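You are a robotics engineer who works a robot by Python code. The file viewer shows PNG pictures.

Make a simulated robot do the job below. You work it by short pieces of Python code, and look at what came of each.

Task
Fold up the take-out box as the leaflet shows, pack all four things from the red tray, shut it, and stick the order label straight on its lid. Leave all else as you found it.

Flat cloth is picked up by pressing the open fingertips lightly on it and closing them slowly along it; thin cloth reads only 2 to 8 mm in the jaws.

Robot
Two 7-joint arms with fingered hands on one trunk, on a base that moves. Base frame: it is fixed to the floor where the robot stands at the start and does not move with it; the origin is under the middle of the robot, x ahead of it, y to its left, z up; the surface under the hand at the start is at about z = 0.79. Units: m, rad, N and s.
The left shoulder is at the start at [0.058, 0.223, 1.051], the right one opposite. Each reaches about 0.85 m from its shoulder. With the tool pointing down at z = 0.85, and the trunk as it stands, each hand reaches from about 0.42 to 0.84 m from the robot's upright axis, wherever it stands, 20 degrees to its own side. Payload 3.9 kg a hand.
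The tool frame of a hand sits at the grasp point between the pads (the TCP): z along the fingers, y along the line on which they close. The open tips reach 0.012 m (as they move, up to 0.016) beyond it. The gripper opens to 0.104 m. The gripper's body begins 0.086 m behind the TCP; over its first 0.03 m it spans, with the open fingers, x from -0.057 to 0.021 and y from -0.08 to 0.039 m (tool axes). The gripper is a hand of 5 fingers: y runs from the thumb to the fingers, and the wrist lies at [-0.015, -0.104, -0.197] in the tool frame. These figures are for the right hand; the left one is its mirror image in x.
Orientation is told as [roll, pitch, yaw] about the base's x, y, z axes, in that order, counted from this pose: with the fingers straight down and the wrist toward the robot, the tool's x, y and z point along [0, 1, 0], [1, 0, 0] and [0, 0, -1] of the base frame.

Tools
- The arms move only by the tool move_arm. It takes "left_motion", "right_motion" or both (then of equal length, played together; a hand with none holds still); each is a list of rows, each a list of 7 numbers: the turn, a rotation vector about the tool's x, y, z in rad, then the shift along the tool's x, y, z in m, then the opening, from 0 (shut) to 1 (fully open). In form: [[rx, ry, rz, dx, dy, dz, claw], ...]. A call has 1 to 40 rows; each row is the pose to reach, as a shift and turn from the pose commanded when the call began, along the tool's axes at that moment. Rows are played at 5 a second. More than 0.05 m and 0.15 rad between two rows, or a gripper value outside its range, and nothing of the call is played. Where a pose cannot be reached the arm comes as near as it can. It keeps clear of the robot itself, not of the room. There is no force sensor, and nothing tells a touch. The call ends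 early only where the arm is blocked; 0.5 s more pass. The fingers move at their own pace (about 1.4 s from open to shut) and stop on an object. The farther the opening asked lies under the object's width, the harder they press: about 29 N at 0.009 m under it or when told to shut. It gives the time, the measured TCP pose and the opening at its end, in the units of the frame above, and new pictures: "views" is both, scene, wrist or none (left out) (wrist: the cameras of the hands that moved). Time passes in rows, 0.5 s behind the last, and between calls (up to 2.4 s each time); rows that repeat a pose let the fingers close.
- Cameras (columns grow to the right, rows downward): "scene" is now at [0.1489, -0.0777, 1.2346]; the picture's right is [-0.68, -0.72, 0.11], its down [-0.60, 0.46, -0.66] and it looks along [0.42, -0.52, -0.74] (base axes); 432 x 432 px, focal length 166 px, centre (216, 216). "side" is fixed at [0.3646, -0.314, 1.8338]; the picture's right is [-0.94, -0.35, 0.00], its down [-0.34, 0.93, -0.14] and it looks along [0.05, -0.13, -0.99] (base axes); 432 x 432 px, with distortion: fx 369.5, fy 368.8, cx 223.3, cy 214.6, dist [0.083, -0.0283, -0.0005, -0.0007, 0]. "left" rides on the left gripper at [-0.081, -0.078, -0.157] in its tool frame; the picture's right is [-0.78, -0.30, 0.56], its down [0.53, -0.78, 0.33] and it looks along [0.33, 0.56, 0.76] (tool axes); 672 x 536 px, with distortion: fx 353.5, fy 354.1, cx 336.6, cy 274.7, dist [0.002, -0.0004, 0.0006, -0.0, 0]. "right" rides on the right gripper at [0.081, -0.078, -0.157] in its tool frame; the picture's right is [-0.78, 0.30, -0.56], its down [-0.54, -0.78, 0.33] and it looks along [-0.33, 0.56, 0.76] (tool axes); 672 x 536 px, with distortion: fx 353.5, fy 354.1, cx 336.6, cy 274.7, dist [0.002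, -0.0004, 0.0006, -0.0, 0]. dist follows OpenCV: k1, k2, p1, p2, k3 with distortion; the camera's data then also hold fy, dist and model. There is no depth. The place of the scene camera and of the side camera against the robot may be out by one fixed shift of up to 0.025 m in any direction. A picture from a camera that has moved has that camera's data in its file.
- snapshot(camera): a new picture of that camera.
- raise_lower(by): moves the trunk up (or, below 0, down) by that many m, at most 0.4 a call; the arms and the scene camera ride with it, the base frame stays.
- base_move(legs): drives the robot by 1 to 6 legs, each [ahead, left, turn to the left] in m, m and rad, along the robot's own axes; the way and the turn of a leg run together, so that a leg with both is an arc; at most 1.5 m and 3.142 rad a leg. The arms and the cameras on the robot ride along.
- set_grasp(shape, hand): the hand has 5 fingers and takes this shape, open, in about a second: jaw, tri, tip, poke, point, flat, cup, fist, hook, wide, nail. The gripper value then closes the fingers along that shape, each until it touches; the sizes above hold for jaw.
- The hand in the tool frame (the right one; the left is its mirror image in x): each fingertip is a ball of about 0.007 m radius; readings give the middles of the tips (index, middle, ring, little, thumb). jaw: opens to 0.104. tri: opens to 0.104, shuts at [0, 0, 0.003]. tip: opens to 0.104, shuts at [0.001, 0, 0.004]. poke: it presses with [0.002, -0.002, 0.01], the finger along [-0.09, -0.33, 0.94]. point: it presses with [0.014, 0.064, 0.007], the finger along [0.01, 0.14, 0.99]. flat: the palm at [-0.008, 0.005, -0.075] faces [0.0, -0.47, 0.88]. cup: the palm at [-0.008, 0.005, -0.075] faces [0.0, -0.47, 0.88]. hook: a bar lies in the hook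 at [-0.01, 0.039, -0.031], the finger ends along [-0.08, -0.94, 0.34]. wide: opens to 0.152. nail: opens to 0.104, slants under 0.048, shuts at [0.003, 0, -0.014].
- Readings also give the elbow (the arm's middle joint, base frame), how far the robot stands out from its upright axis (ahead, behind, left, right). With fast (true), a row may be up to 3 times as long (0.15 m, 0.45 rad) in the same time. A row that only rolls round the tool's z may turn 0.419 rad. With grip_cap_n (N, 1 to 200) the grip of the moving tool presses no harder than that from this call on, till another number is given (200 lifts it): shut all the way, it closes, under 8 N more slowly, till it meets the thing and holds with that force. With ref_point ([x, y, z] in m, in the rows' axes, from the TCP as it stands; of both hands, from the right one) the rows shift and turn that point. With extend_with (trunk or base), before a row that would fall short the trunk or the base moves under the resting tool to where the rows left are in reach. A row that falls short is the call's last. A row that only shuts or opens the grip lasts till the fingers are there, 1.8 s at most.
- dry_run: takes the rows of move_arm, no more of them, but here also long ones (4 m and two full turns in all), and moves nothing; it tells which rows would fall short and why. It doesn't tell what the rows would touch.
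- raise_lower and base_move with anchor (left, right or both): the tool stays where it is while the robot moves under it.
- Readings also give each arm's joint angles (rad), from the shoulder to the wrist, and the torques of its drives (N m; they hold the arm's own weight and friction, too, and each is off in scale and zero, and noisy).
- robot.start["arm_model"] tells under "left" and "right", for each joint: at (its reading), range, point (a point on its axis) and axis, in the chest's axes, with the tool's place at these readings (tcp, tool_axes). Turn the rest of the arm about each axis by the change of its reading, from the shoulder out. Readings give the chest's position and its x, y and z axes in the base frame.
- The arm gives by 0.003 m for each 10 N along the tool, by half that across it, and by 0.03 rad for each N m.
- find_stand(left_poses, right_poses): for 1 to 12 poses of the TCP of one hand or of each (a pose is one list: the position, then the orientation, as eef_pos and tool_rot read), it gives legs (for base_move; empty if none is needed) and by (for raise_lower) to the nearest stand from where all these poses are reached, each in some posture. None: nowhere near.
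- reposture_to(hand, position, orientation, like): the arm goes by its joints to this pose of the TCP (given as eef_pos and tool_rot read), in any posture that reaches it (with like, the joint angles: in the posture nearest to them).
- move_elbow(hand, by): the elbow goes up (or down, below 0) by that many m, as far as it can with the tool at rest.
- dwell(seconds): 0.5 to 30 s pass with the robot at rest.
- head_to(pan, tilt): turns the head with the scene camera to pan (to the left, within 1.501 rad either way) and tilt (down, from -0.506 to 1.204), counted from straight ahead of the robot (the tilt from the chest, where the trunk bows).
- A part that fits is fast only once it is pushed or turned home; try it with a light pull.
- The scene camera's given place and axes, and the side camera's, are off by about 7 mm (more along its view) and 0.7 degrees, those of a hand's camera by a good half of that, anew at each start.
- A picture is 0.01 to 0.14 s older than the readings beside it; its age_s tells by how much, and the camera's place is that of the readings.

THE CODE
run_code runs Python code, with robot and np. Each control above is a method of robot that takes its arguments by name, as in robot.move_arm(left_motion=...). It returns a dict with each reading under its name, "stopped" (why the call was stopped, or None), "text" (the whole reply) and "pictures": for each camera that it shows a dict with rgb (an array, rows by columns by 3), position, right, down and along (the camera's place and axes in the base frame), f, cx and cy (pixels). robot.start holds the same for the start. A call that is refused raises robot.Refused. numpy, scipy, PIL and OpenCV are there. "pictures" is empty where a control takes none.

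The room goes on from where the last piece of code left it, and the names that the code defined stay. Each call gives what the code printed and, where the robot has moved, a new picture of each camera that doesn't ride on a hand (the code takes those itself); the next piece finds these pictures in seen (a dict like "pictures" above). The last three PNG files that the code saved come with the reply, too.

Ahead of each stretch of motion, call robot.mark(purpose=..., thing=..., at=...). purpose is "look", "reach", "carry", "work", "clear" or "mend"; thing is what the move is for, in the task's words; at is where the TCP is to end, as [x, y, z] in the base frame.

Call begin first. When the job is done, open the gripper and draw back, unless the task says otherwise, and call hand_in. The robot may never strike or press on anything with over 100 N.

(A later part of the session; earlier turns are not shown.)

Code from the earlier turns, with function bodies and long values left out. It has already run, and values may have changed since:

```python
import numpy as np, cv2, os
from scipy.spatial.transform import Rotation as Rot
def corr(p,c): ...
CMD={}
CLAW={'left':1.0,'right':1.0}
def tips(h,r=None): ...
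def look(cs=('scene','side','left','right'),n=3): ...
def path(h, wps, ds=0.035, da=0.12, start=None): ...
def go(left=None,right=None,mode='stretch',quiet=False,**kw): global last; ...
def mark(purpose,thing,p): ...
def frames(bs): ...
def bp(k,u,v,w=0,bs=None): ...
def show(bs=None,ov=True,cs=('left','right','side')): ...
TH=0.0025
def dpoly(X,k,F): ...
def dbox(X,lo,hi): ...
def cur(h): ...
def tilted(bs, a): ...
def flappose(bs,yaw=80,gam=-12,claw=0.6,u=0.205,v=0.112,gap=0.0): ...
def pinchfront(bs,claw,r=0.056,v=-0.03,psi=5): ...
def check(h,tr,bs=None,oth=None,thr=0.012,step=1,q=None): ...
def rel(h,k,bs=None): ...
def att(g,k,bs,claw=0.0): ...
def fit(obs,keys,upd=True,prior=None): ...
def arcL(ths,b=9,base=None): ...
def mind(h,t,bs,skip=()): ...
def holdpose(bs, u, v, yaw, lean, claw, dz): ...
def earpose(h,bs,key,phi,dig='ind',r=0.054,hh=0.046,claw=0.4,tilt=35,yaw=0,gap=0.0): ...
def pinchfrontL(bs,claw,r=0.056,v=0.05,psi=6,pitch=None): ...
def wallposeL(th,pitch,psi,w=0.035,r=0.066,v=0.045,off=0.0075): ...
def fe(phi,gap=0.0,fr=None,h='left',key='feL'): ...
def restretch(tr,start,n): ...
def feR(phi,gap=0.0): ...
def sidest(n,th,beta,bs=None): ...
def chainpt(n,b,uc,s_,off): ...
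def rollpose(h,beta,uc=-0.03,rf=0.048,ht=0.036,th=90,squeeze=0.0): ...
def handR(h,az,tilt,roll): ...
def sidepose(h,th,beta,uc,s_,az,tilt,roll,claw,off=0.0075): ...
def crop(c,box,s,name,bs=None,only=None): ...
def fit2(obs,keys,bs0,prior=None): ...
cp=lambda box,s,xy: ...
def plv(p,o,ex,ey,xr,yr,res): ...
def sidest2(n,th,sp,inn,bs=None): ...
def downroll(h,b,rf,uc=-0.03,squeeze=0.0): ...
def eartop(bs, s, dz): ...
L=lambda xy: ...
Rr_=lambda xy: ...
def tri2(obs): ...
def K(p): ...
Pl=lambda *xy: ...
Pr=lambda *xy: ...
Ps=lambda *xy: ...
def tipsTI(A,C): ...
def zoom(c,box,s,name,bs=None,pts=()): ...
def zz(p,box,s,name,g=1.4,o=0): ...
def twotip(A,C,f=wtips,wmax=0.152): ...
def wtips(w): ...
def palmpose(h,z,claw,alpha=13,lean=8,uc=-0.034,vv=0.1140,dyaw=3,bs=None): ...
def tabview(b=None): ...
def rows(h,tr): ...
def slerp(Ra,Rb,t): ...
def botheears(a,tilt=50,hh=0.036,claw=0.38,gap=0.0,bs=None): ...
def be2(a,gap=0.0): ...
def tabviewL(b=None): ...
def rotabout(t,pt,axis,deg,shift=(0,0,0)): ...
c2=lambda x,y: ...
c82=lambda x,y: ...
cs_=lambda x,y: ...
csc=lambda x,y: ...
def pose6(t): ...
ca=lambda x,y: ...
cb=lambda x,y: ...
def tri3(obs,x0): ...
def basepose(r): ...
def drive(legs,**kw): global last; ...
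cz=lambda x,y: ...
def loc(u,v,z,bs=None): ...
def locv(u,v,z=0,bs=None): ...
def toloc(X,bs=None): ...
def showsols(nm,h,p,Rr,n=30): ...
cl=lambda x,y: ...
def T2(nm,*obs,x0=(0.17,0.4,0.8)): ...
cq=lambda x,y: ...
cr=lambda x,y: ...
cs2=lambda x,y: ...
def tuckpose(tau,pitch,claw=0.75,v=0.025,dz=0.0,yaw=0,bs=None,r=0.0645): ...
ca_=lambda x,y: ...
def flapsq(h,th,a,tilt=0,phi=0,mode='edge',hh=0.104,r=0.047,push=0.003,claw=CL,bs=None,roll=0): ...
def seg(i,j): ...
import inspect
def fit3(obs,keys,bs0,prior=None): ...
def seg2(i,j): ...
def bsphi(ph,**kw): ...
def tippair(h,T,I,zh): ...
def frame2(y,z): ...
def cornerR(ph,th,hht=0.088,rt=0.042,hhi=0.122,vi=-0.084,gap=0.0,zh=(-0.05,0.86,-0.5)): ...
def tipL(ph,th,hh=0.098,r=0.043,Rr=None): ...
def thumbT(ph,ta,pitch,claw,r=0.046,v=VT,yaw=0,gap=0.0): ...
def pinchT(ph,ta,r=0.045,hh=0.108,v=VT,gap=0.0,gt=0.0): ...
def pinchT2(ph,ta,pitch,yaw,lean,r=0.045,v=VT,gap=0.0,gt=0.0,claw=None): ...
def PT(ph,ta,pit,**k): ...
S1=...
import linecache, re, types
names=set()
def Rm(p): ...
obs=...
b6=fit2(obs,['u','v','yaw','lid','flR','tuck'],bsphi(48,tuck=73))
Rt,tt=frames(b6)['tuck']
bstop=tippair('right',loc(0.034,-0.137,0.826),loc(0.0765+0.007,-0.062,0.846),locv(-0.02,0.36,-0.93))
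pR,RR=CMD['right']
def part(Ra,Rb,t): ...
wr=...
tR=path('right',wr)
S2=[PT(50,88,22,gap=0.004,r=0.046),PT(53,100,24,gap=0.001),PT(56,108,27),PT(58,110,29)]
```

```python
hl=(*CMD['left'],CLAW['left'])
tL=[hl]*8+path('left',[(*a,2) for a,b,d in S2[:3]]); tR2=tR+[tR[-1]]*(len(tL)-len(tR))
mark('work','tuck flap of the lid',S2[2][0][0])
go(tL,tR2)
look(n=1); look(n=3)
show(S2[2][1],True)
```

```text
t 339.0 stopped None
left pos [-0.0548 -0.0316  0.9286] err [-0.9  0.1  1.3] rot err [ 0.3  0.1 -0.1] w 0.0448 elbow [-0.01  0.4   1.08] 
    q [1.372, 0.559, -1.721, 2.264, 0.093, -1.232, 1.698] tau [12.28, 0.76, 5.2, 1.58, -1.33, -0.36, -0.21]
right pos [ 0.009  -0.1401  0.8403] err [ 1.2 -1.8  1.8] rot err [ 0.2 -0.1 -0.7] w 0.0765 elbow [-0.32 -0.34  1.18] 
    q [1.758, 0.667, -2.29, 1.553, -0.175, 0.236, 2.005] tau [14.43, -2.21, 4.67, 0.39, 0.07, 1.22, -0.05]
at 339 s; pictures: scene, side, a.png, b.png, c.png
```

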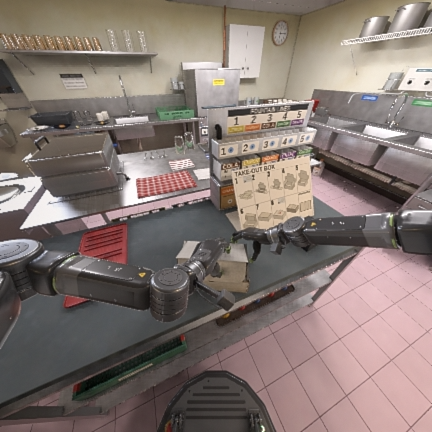

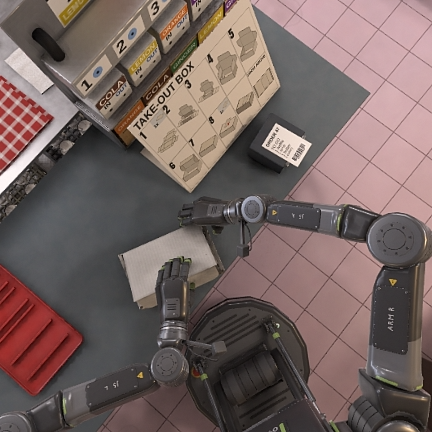

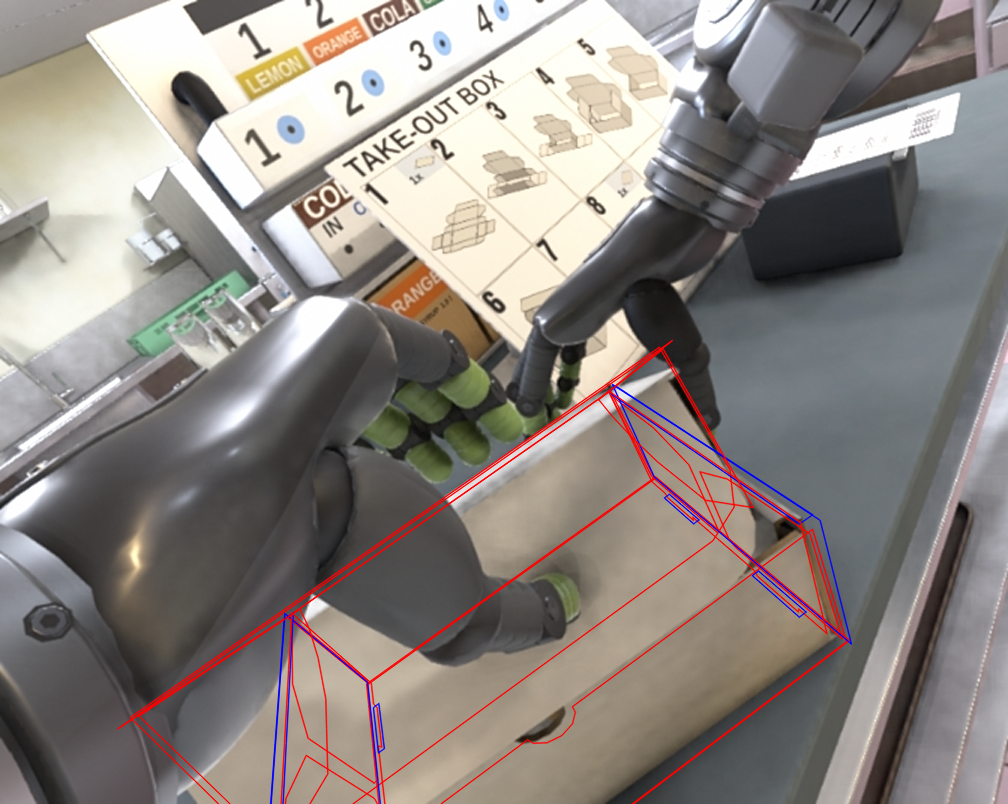

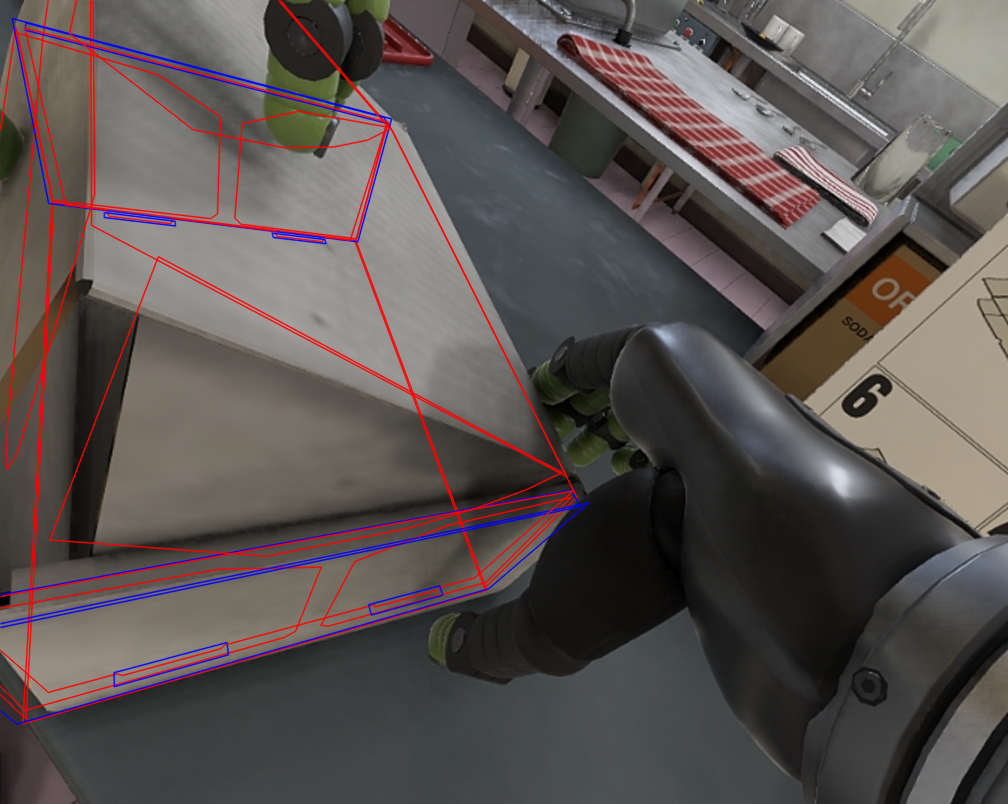

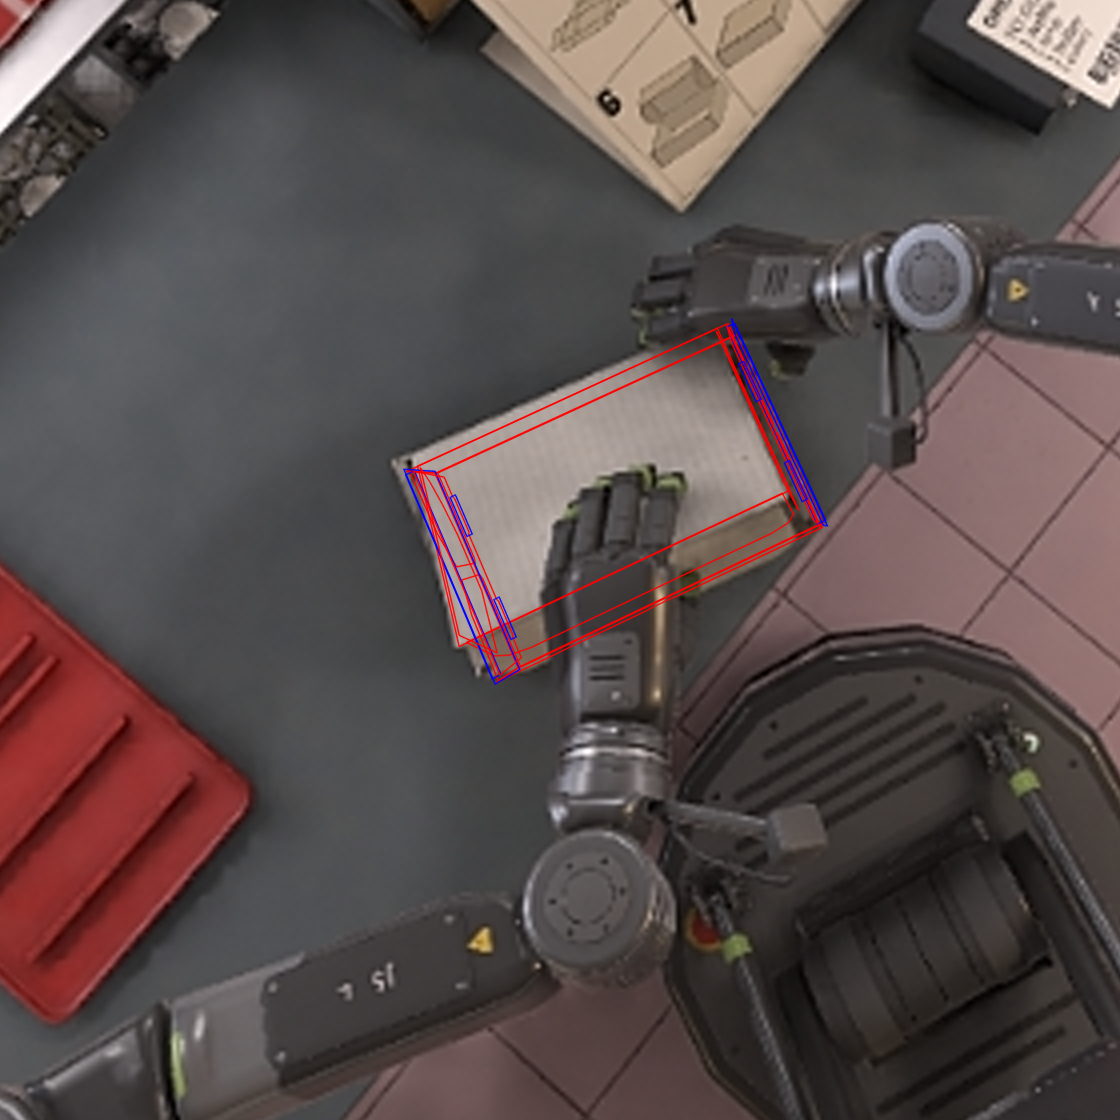

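```python
look(cs=('left','right','side'),n=8)
zoom('left',(300,230,600,536),3.5,'a.png')
zoom('right',(0,0,420,536),2,'b.png')
zoom('side',(100,200,250,330),7,'c.png')
```

```text
at 339 s; pictures: a.png, b.png, c.png
```

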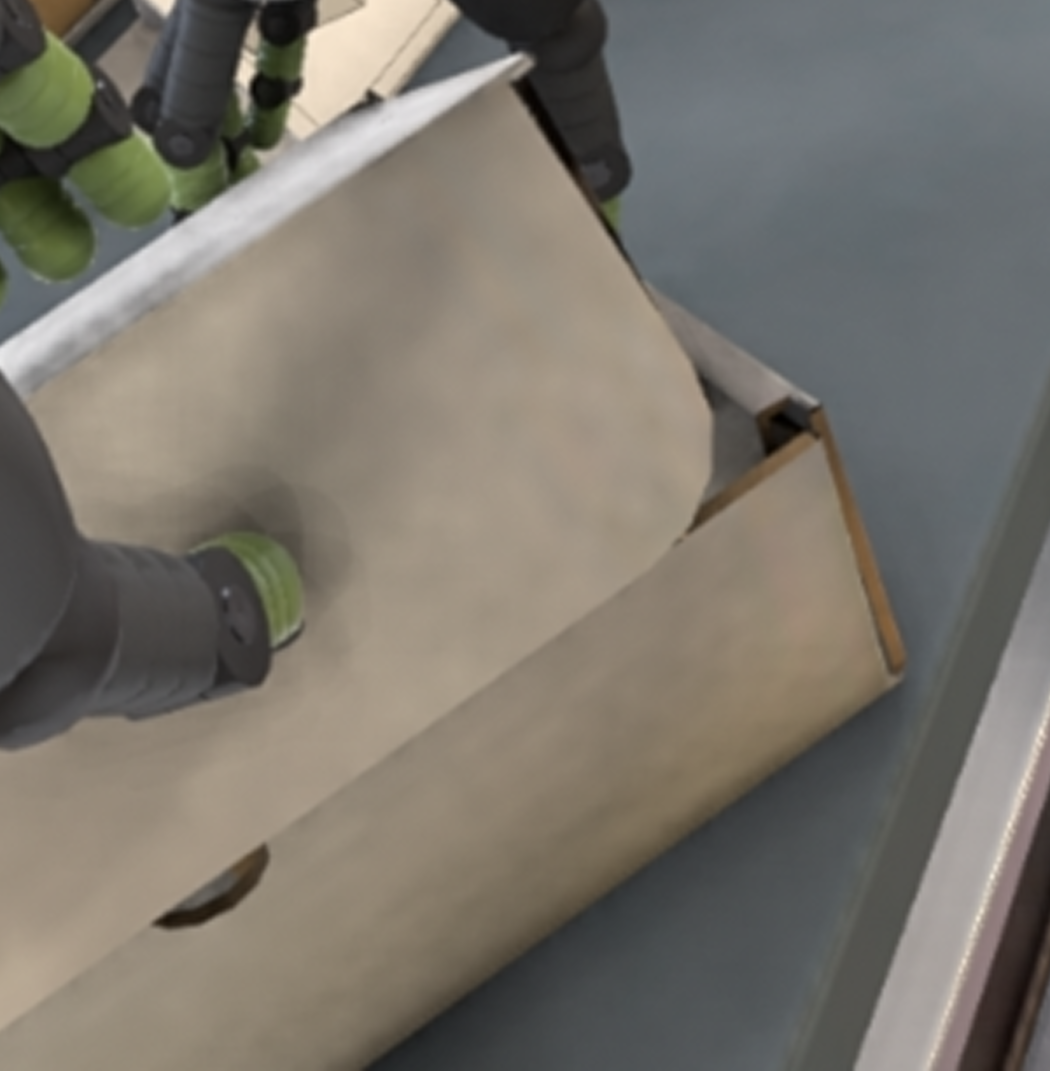

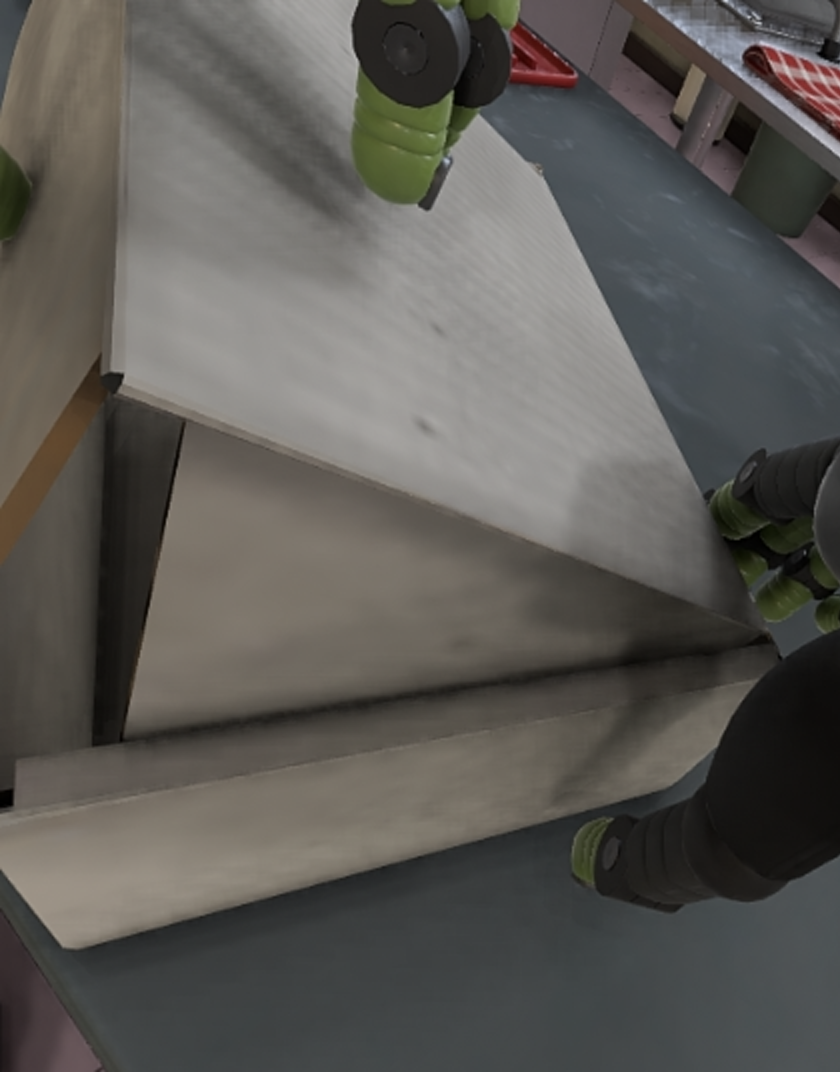

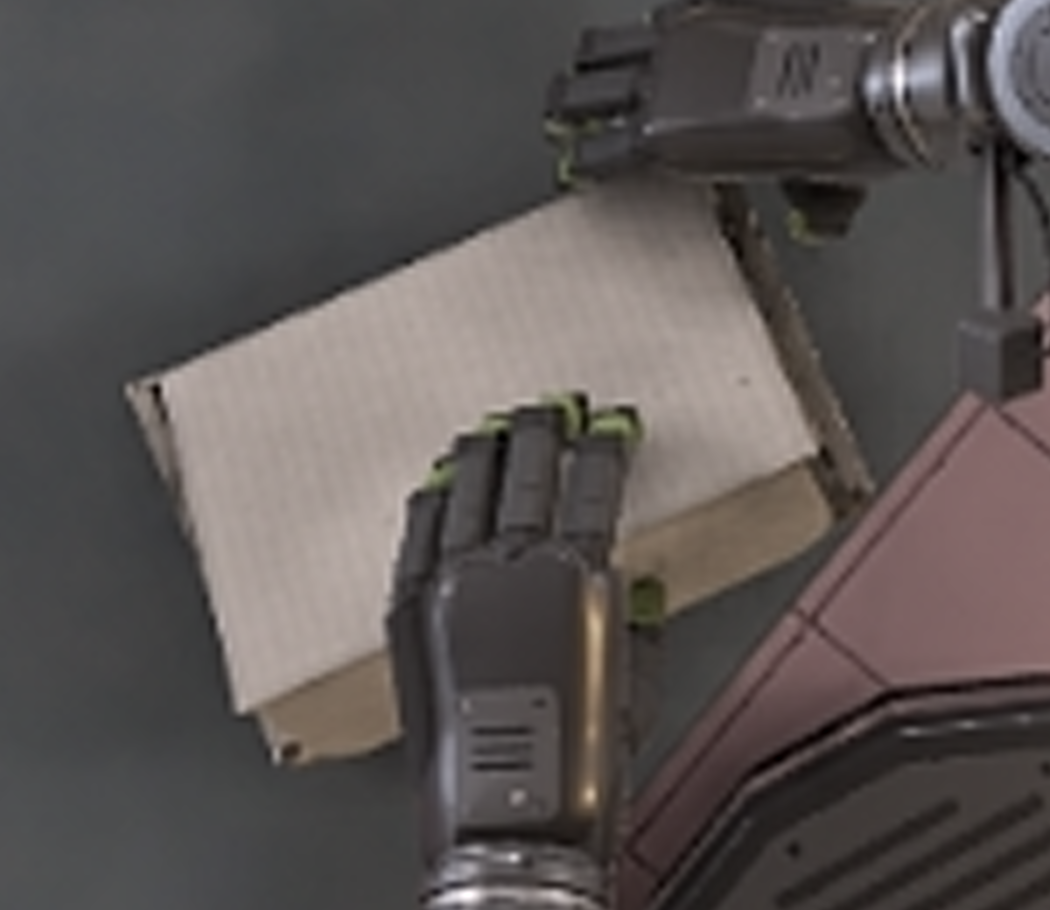

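```python
ZL=lambda *xy:cp(np.array([300,230]),3.5,xy); ZR=lambda *xy:cp(np.array([0,0]),2,xy); ZS=lambda *xy:cp(np.array([100,200]),7,xy)
obs=[('left','lid',(0.2955,-0.1074,-TH),ZL(528,57)),('left','front',(-0.1515,-0.1153,-TH),ZL(815,440)),('left','base',(-0.0753,-0.1185,-TH),ZL(900,680)),('left','tuck',(0.367,-0.084,-TH),ZL(655,565)),('left','tuck',(0.348,-0.1025,-TH),ZL(712,415)),
('right','lid',(0.2955,-0.1074,-TH),ZR(122,377)),('right','base',(-0.0753,-0.1185,-TH),ZR(72,948)),('right','lid',(0.1525,0.1074,-TH),ZR(543,178)),
('side','soL',(0.0753,0.1965,-TH),ZS(125,385)),('side','lid',(0.2955,0.1074,-TH),ZS(237,713)),('side','lid',(0.2955,-0.1074,-TH),ZS(818,455)),('side','soL',(-0.0753,0.1965,-TH),ZS(277,765)),('side','soR',(-0.0753,-0.1965,-TH),ZS(876,493)),('side','tuck',(0.367,-0.084,-TH),ZS(800,552))]
b7=fit2(obs,['u','v','yaw','lid','tuck','back'],bsphi(61,tuck=96),prior={'back':(90,1)}); print(b7['lid']+b7['back']-90)
Rt,tt=frames(b7)['tuck']; print('thumb on tuck',np.round((tips('left')[4]-tt)@Rt-[0.296,0,0],4))
Rl,tl=frames(b7)['lid']; print('fingers on lid',np.round((tips('left')[:4]-tl)@Rl-[0.1525,0,0],4))
print('tip out',np.round(toloc(bp('tuck',0.367,0,-TH,b7),b7),4),'tip in',np.round(toloc(bp('tuck',0.367,0,0,b7),b7),4),'wall',np.round(toloc(bp('front',-0.1515,0.02,-TH,b7),b7),4))
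print('right tips',np.round(toloc(tips('right'),b7),4)); print('left tips',np.round(toloc(tips('left'),b7),4))
zoom('left',(300,230,600,536),3.5,'a.png',b7)
zoom('right',(0,0,420,536),2,'b.png',b7)
zoom('side',(100,200,250,330),7,'c.png',b7)
```

```text
{'u': 0.0042, 'v': -0.0208, 'yaw': -26.1, 'lid': 61.8, 'tuck': 93.6, 'back': 90.6} res [-0.1  3.7 -3.5 -2.6  0.   0.6  3.9  0.5 -2.8 -6.7 -0.7  0.4 -2.9 -0.8  1.8 -3.4 -0.  -0.5  0.2 -0.9 -0.6 -1.4  0.2 -0.9  0.  -1.  -0.7 -0.1  0.6]
62.467184962282374
thumb on tuck [ 0.0291 -0.0312 -0.0082]
fingers on lid [[ 0.1181 -0.0486 -0.0159]
 [ 0.111  -0.0336 -0.0178]
 [ 0.107  -0.0168 -0.0198]
 [ 0.1093  0.0001 -0.029 ]]
tip out [-0.0848  0.      0.8725] tip in [-0.0825  0.      0.8715] wall [-0.0772  0.02    0.8692]
right tips [[ 0.0787 -0.0648  0.8477]
 [ 0.0912 -0.0753  0.8438]
 [ 0.1065 -0.085   0.8434]
 [ 0.1177 -0.0979  0.8522]
 [ 0.0297 -0.1403  0.8277]]
left tips [[-0.0245 -0.0486  0.9384]
 [-0.0173 -0.0336  0.9368]
 [-0.0128 -0.0168  0.9367]
 [-0.0106  0.0001  0.946 ]
 [-0.0729 -0.0312  0.913 ]]
at 339 s; pictures: a.png, b.png, c.png
```

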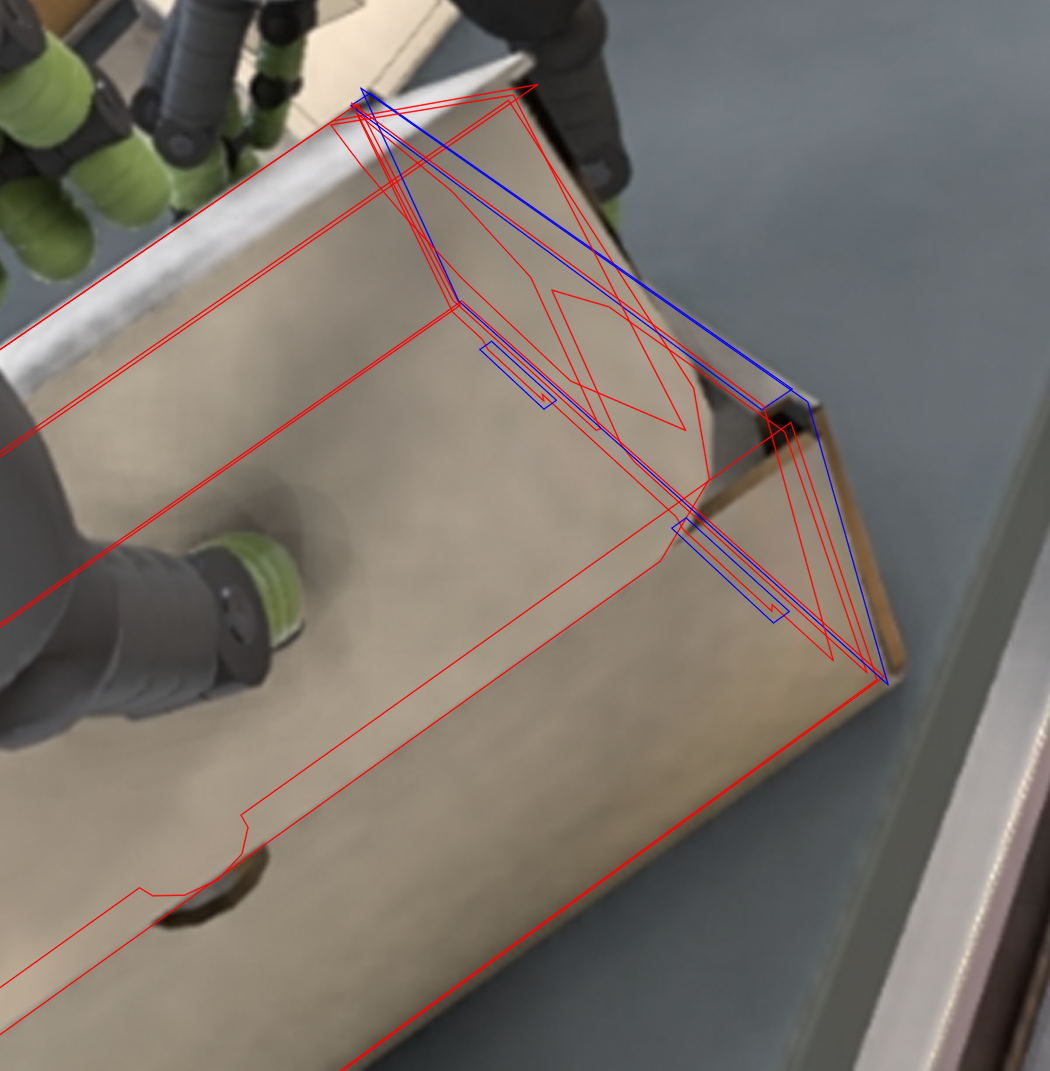

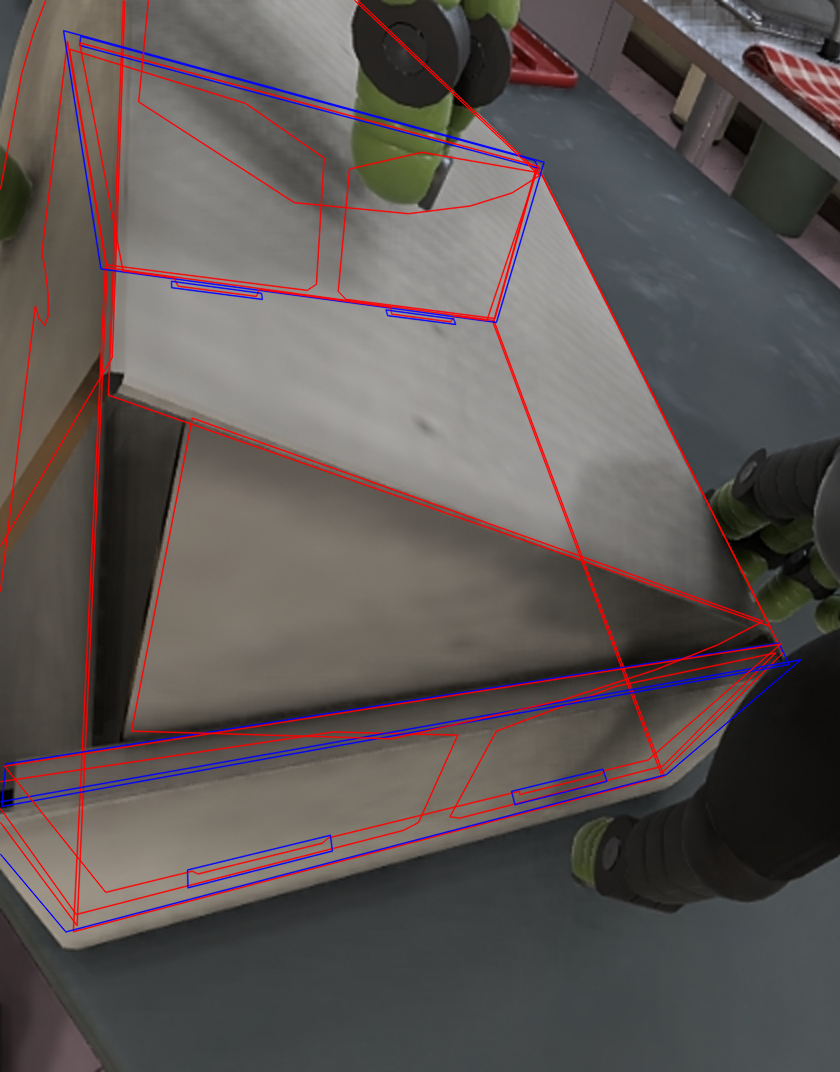

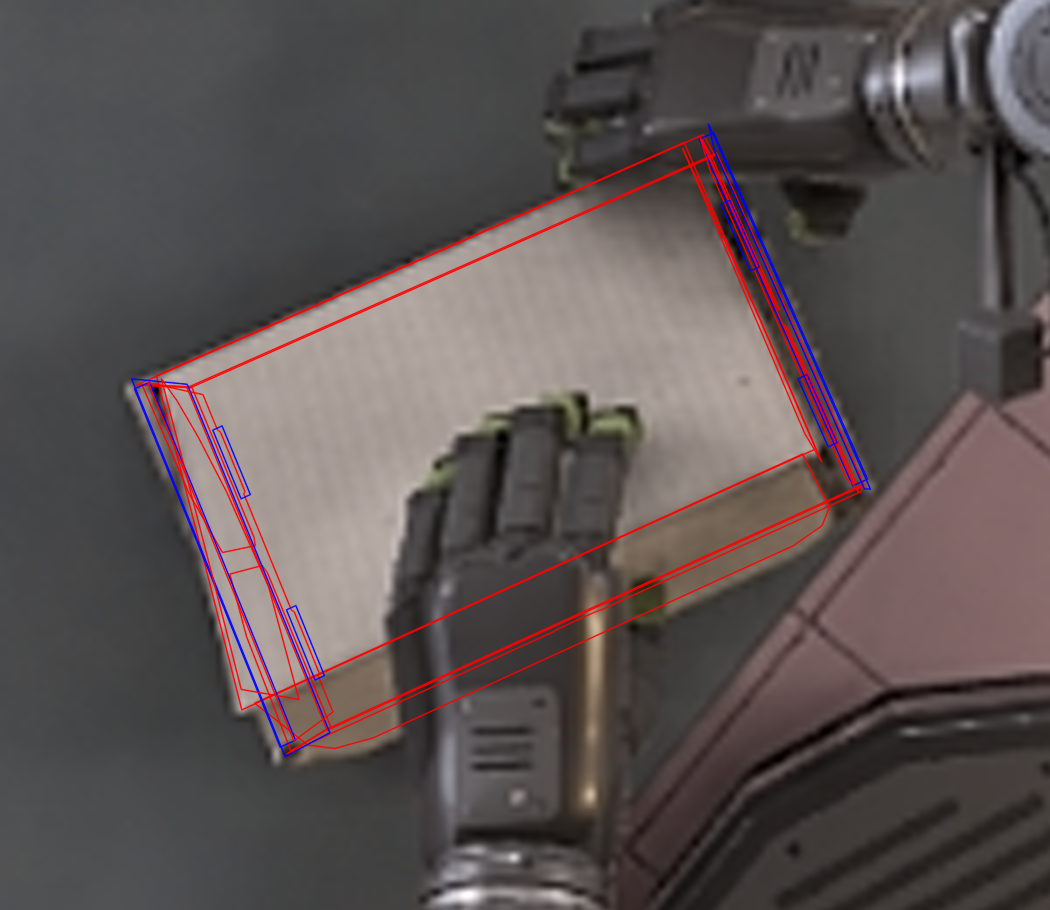

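```python
BS=dict(b7)
pL,RL_=CMD['left']; c0=CLAW['left']; T0=pL+RL_@np.array([0,-(0.052*c0+0.008),0.003])
def thumbAt(du,dz,c=None,Rr=None):
    c=c0 if c is None else c; Rr=RL_ if Rr is None else Rr
    return (T0+locv(du,0,dz)-Rr@np.array([0,-(0.052*c+0.008),0.003]),Rr,c)
mark('mend','tuck flap of the lid',thumbAt(0.012,0.012)[0])
go(path('left',[(*thumbAt(0.002,0.006,0.51),1),(*thumbAt(0.007,0.011,0.53),2)]))
look(n=1); look(cs=('left','right','side'),n=5)
bt=bsphi(57.5,tuck=102)
zoom('left',(300,230,600,536),3.5,'a.png',bt)
zoom('right',(0,0,420,536),2,'b.png',bt)
zoom('side',(100,200,250,330),7,'c.png',bt)
```

```text
t 340.6 stopped None
left pos [-0.0475 -0.0371  0.9398] err [-1.9 -0.7  0.2] rot err [0.3 0.1 0. ] w 0.0552 elbow [-0.01  0.39  1.09] 
    q [1.421, 0.557, -1.707, 2.253, 0.152, -1.216, 1.691] tau [13.67, 0.15, 6.15, 0.7, -1.59, -0.56, -0.25]
right pos [ 0.0087 -0.14    0.8402] err [ 1.  -1.7  1.7] rot err [ 0.2 -0.1 -0.7] w 0.0765 elbow [-0.32 -0.34  1.18] 
    q [1.77, 0.668, -2.295, 1.56, -0.175, 0.236, 2.009] tau [14.95, -2.19, 4.51, 0.37, 0.07, 1.14, -0.08]
at 341 s; pictures: scene, side, a.png, b.png, c.png
```

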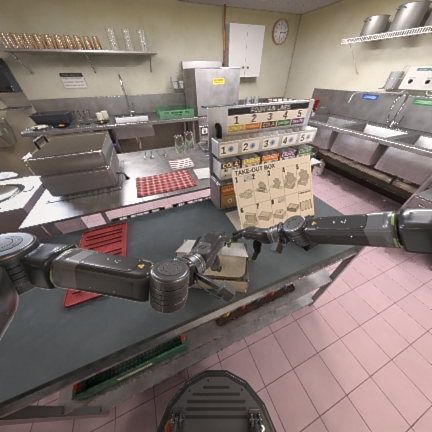

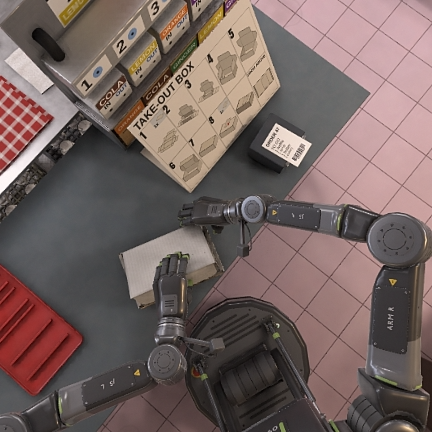

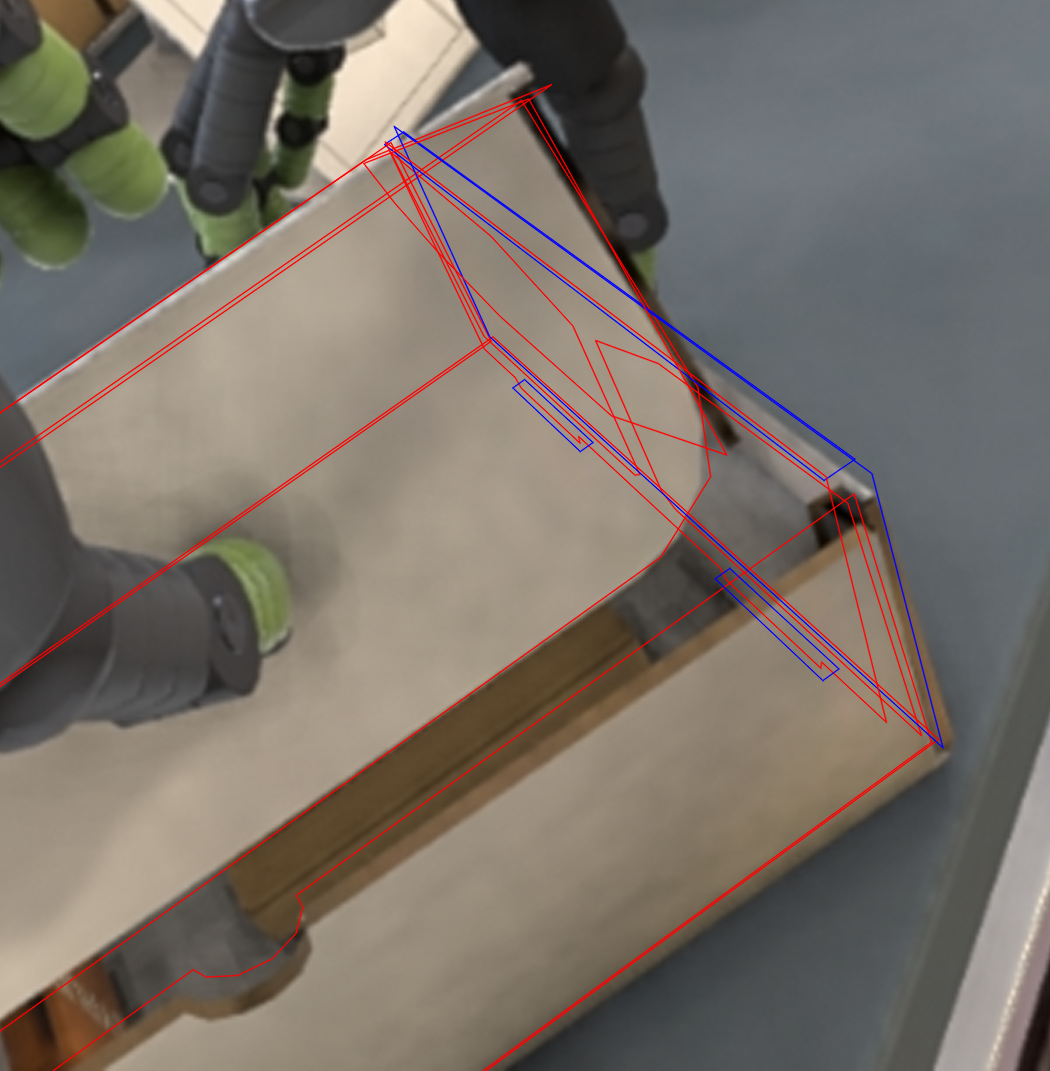

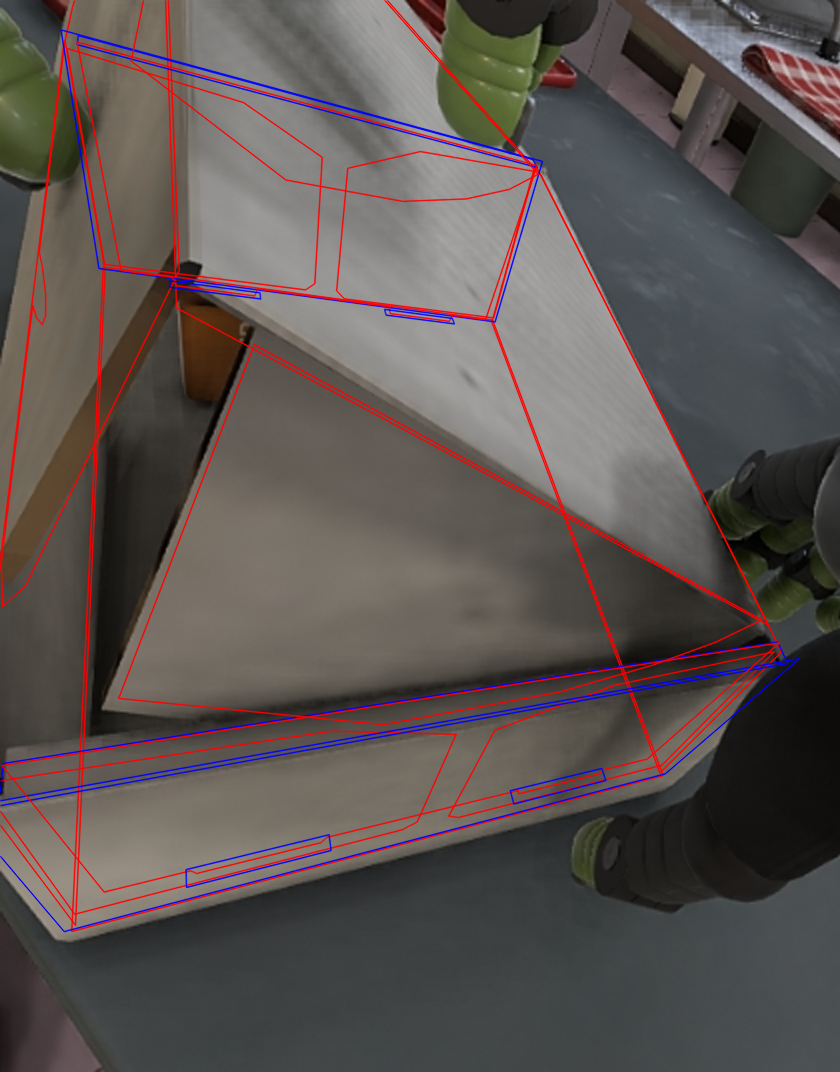

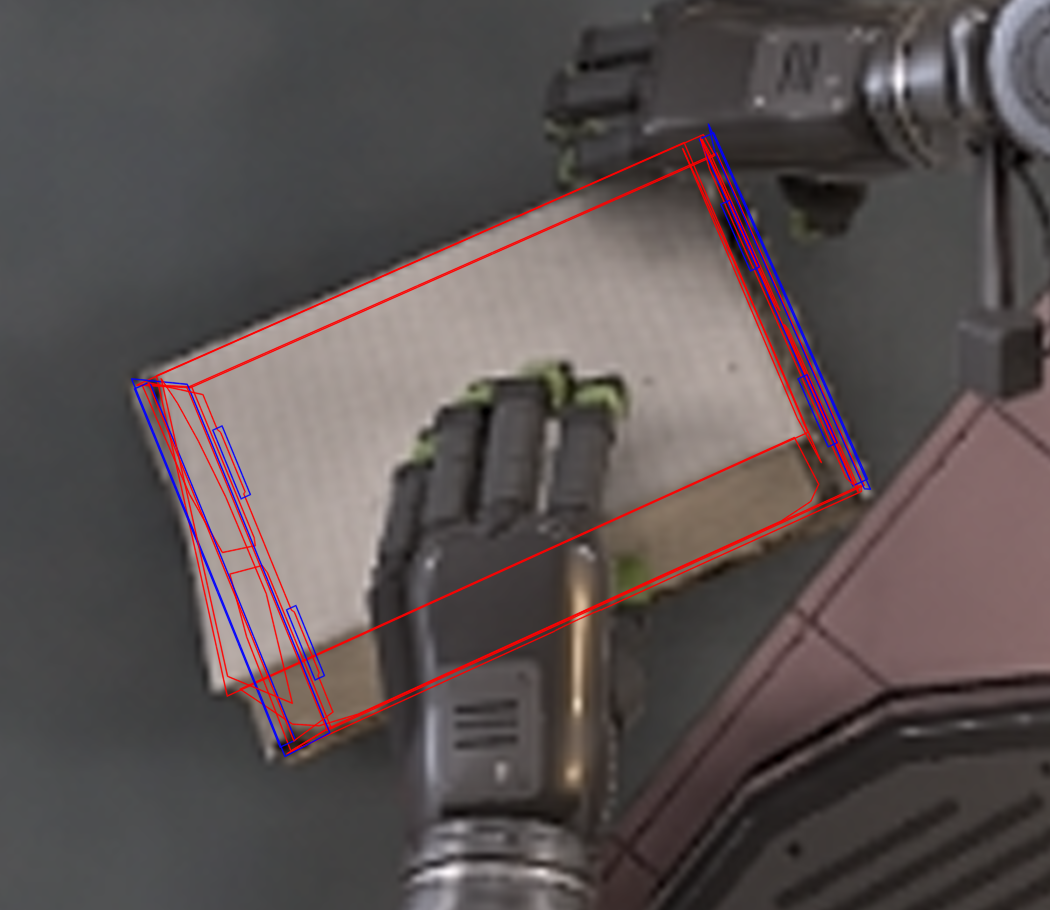

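```python
obs=[('left','lid',(0.2955,-0.1074,-TH),ZL(526,63)),('left','front',(-0.1515,-0.1153,-TH),ZL(868,533)),('left','base',(-0.0753,-0.1185,-TH),ZL(948,757)),('left','tuck',(0.367,-0.084,-TH),ZL(650,572)),('left','front',(-0.1515,-0.0095,-TH),ZL(305,927)),
('right','lid',(0.2955,-0.1074,-TH),ZR(200,264)),('right','base',(-0.0753,-0.1185,-TH),ZR(66,940)),('right','lid',(0.1525,0.1074,-TH),ZR(543,176)),
('side','lid',(0.2955,0.1074,-TH),ZS(212,690)),('side','lid',(0.2955,-0.1074,-TH),ZS(803,435)),('side','soL',(-0.0753,0.1965,-TH),ZS(272,758)),('side','soR',(-0.0753,-0.1965,-TH),ZS(872,490))]
b8=fit2(obs,['u','v','yaw','lid','tuck'],bt); print(b8['lid']+b8['back']-90)
Rt,tt=frames(b8)['tuck']; print('thumb on tuck',np.round((tips('left')[4]-tt)@Rt-[0.296,0,0],4))
Rl,tl=frames(b8)['lid']; print('fingers on lid',np.round((tips('left')[:4]-tl)@Rl-[0.1525,0,0],4))
print('tip out',np.round(toloc(bp('tuck',0.367,0,-TH,b8),b8),4),'wall in',np.round(toloc(bp('front',-0.1515,0.02,0,b8),b8),4))
zoom('left',(300,230,600,536),3.5,'a.png')
zoom('right',(0,0,420,536),2,'b.png',b8)
zoom('side',(100,200,250,330),7,'c.png')
```

```text
{'u': 0.0046, 'v': -0.0192, 'yaw': -26.3, 'lid': 56.0, 'tuck': 102.3} res [-0.1  1.  -1.8 -5.7  0.8 -1.   1.9 -2.5 -3.1 -2.1 -1.1 -1.  -2.6 -0.9  0.6 -3.5  0.7  0.3 -0.4 -0.8  0.2  0.5  0.1 -0. ]
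56.67901518825491
thumb on tuck [ 0.0355 -0.0307 -0.0136]
fingers on lid [[ 0.1138 -0.0532 -0.023 ]
 [ 0.1082 -0.0372 -0.0242]
 [ 0.1045 -0.0207 -0.0278]
 [ 0.1083 -0.0047 -0.0365]]
tip out [-0.0741  0.      0.8835] wall in [-0.0747  0.02    0.8692]
at 341 s; pictures: a.png, b.png, c.png
```

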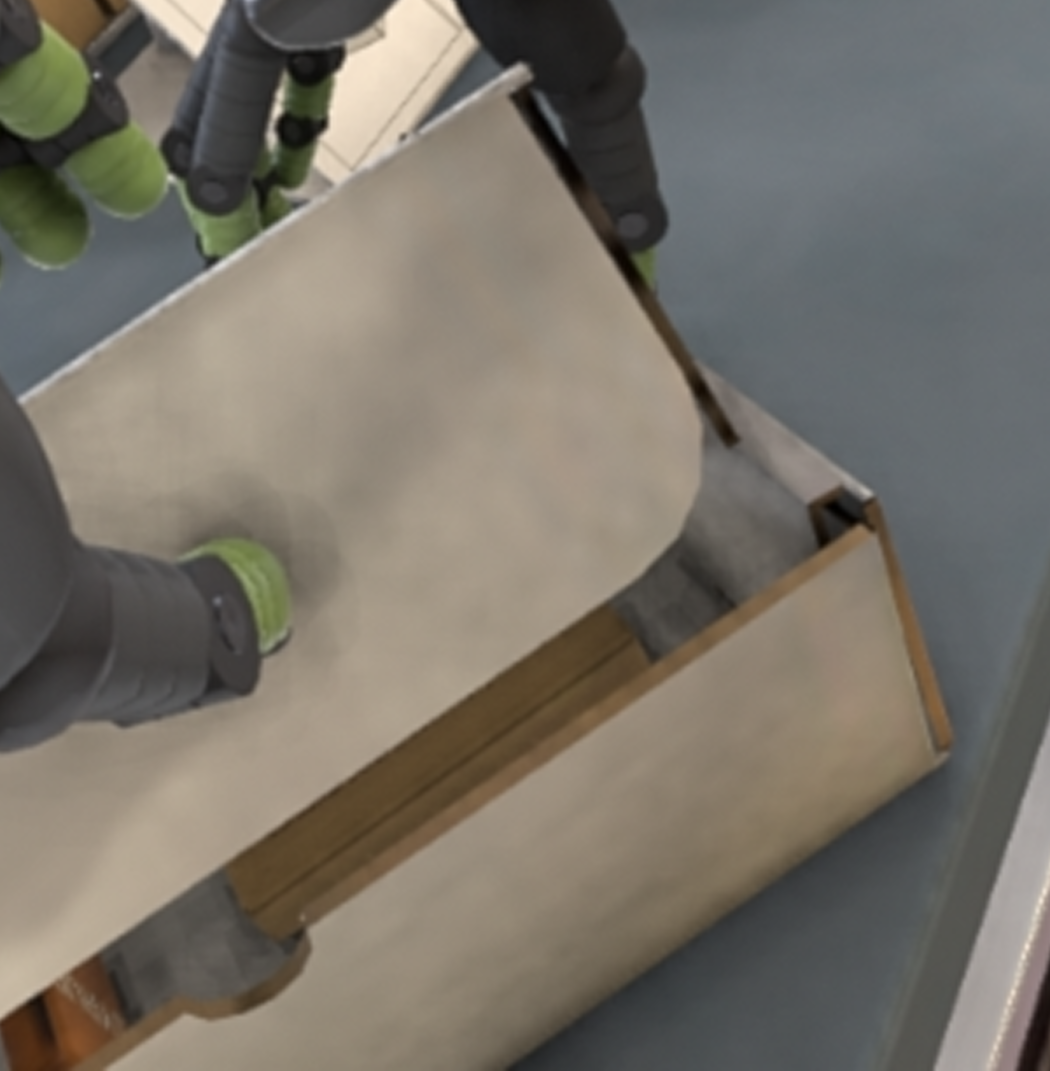

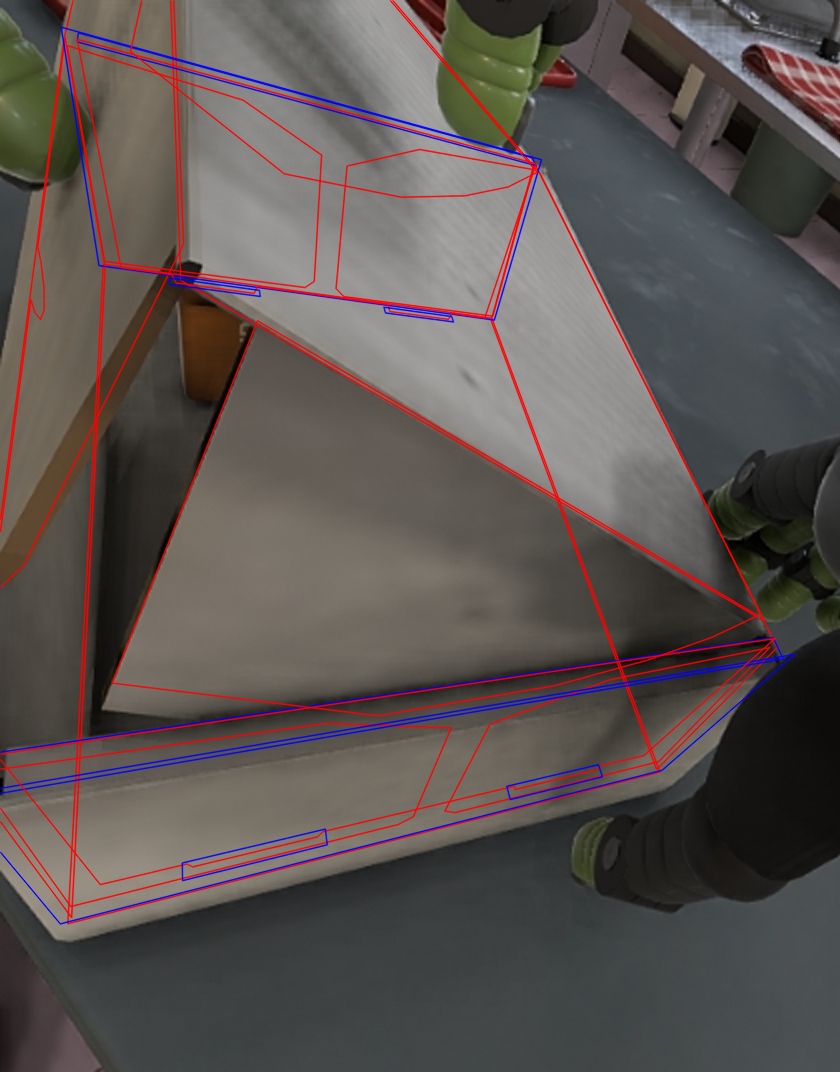

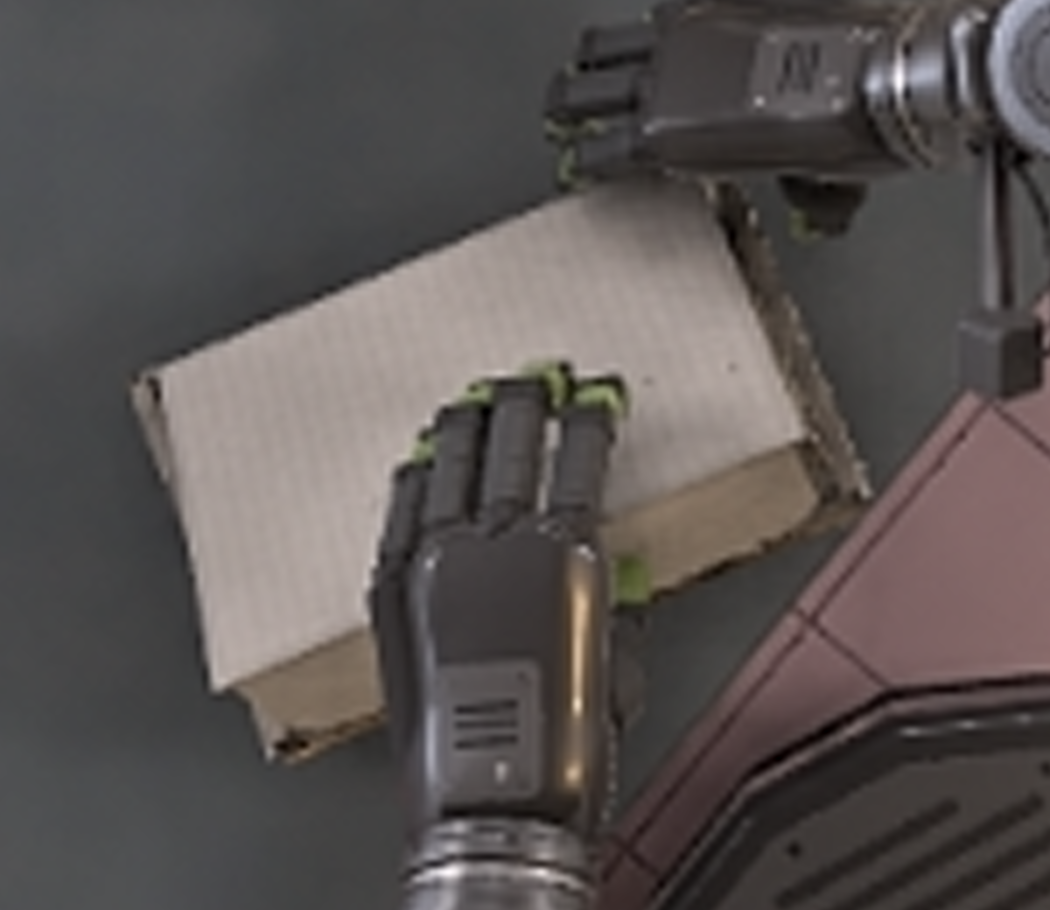

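```python
BS=dict(b8)
pL,RL_=CMD['left']; c0=CLAW['left']; T0=pL+RL_@np.array([0,-(0.052*c0+0.008),0.003])
Xt=lambda ph,ta:toloc(bp('tuck',0.296+0.034,-0.03,-0.012,bsphi(ph,tuck=ta)))
X0=Xt(56.7,102.3); wl=[]
for ph,ta,c_,n_ in [(57,108,0.52,2),(61,108.5,0.51,2),(65,108,0.50,2)]:
    d=Xt(ph,ta)-X0; print(np.round(d,4),np.round(toloc(bp('tuck',0.367,0,-TH,bsphi(ph,tuck=ta))),4)); wl.append((*thumbAt(d[0]+0.0005,d[2],c_),n_))
mark('work','tuck flap of the lid',wl[-1][0])
go(path('left',wl))
look(n=1); look(cs=('left','right','side'),n=5)
bt=bsphi(65,tuck=108)
zoom('left',(300,230,600,536),3.5,'a.png')
zoom('right',(0,0,420,536),2,'b.png',bt)
zoom('side',(100,200,250,330),7,'c.png')
```

```text
[ 0.0026 -0.     -0.0029] [-0.0675 -0.      0.8803]
[-0.0002 -0.     -0.0129] [-0.0673  0.      0.8703]
[-0.0028 -0.     -0.0229] [-0.0676 -0.      0.8606]
t 342.9 stopped None
left pos [-0.0492 -0.0355  0.9171] err [-0.5 -0.9  1.1] rot err [ 0.3 -0.  -0.1] w 0.0521 elbow [-0.01  0.39  1.08] 
    q [1.37, 0.555, -1.747, 2.232, 0.068, -1.201, 1.716] tau [12.77, -0.33, 5.72, 1.31, -1.38, -0.38, -0.18]
right pos [ 0.0086 -0.1402  0.8399] err [ 0.8 -1.9  1.4] rot err [ 0.1 -0.  -0.8] w 0.0764 elbow [-0.32 -0.34  1.18] 
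    q [1.763, 0.667, -2.293, 1.557, -0.175, 0.236, 2.007] tau [15.21, -1.96, 4.93, 0.47, 0.12, 1.08, -0.07]
at 343 s; pictures: scene, side, a.png, b.png, c.png
```

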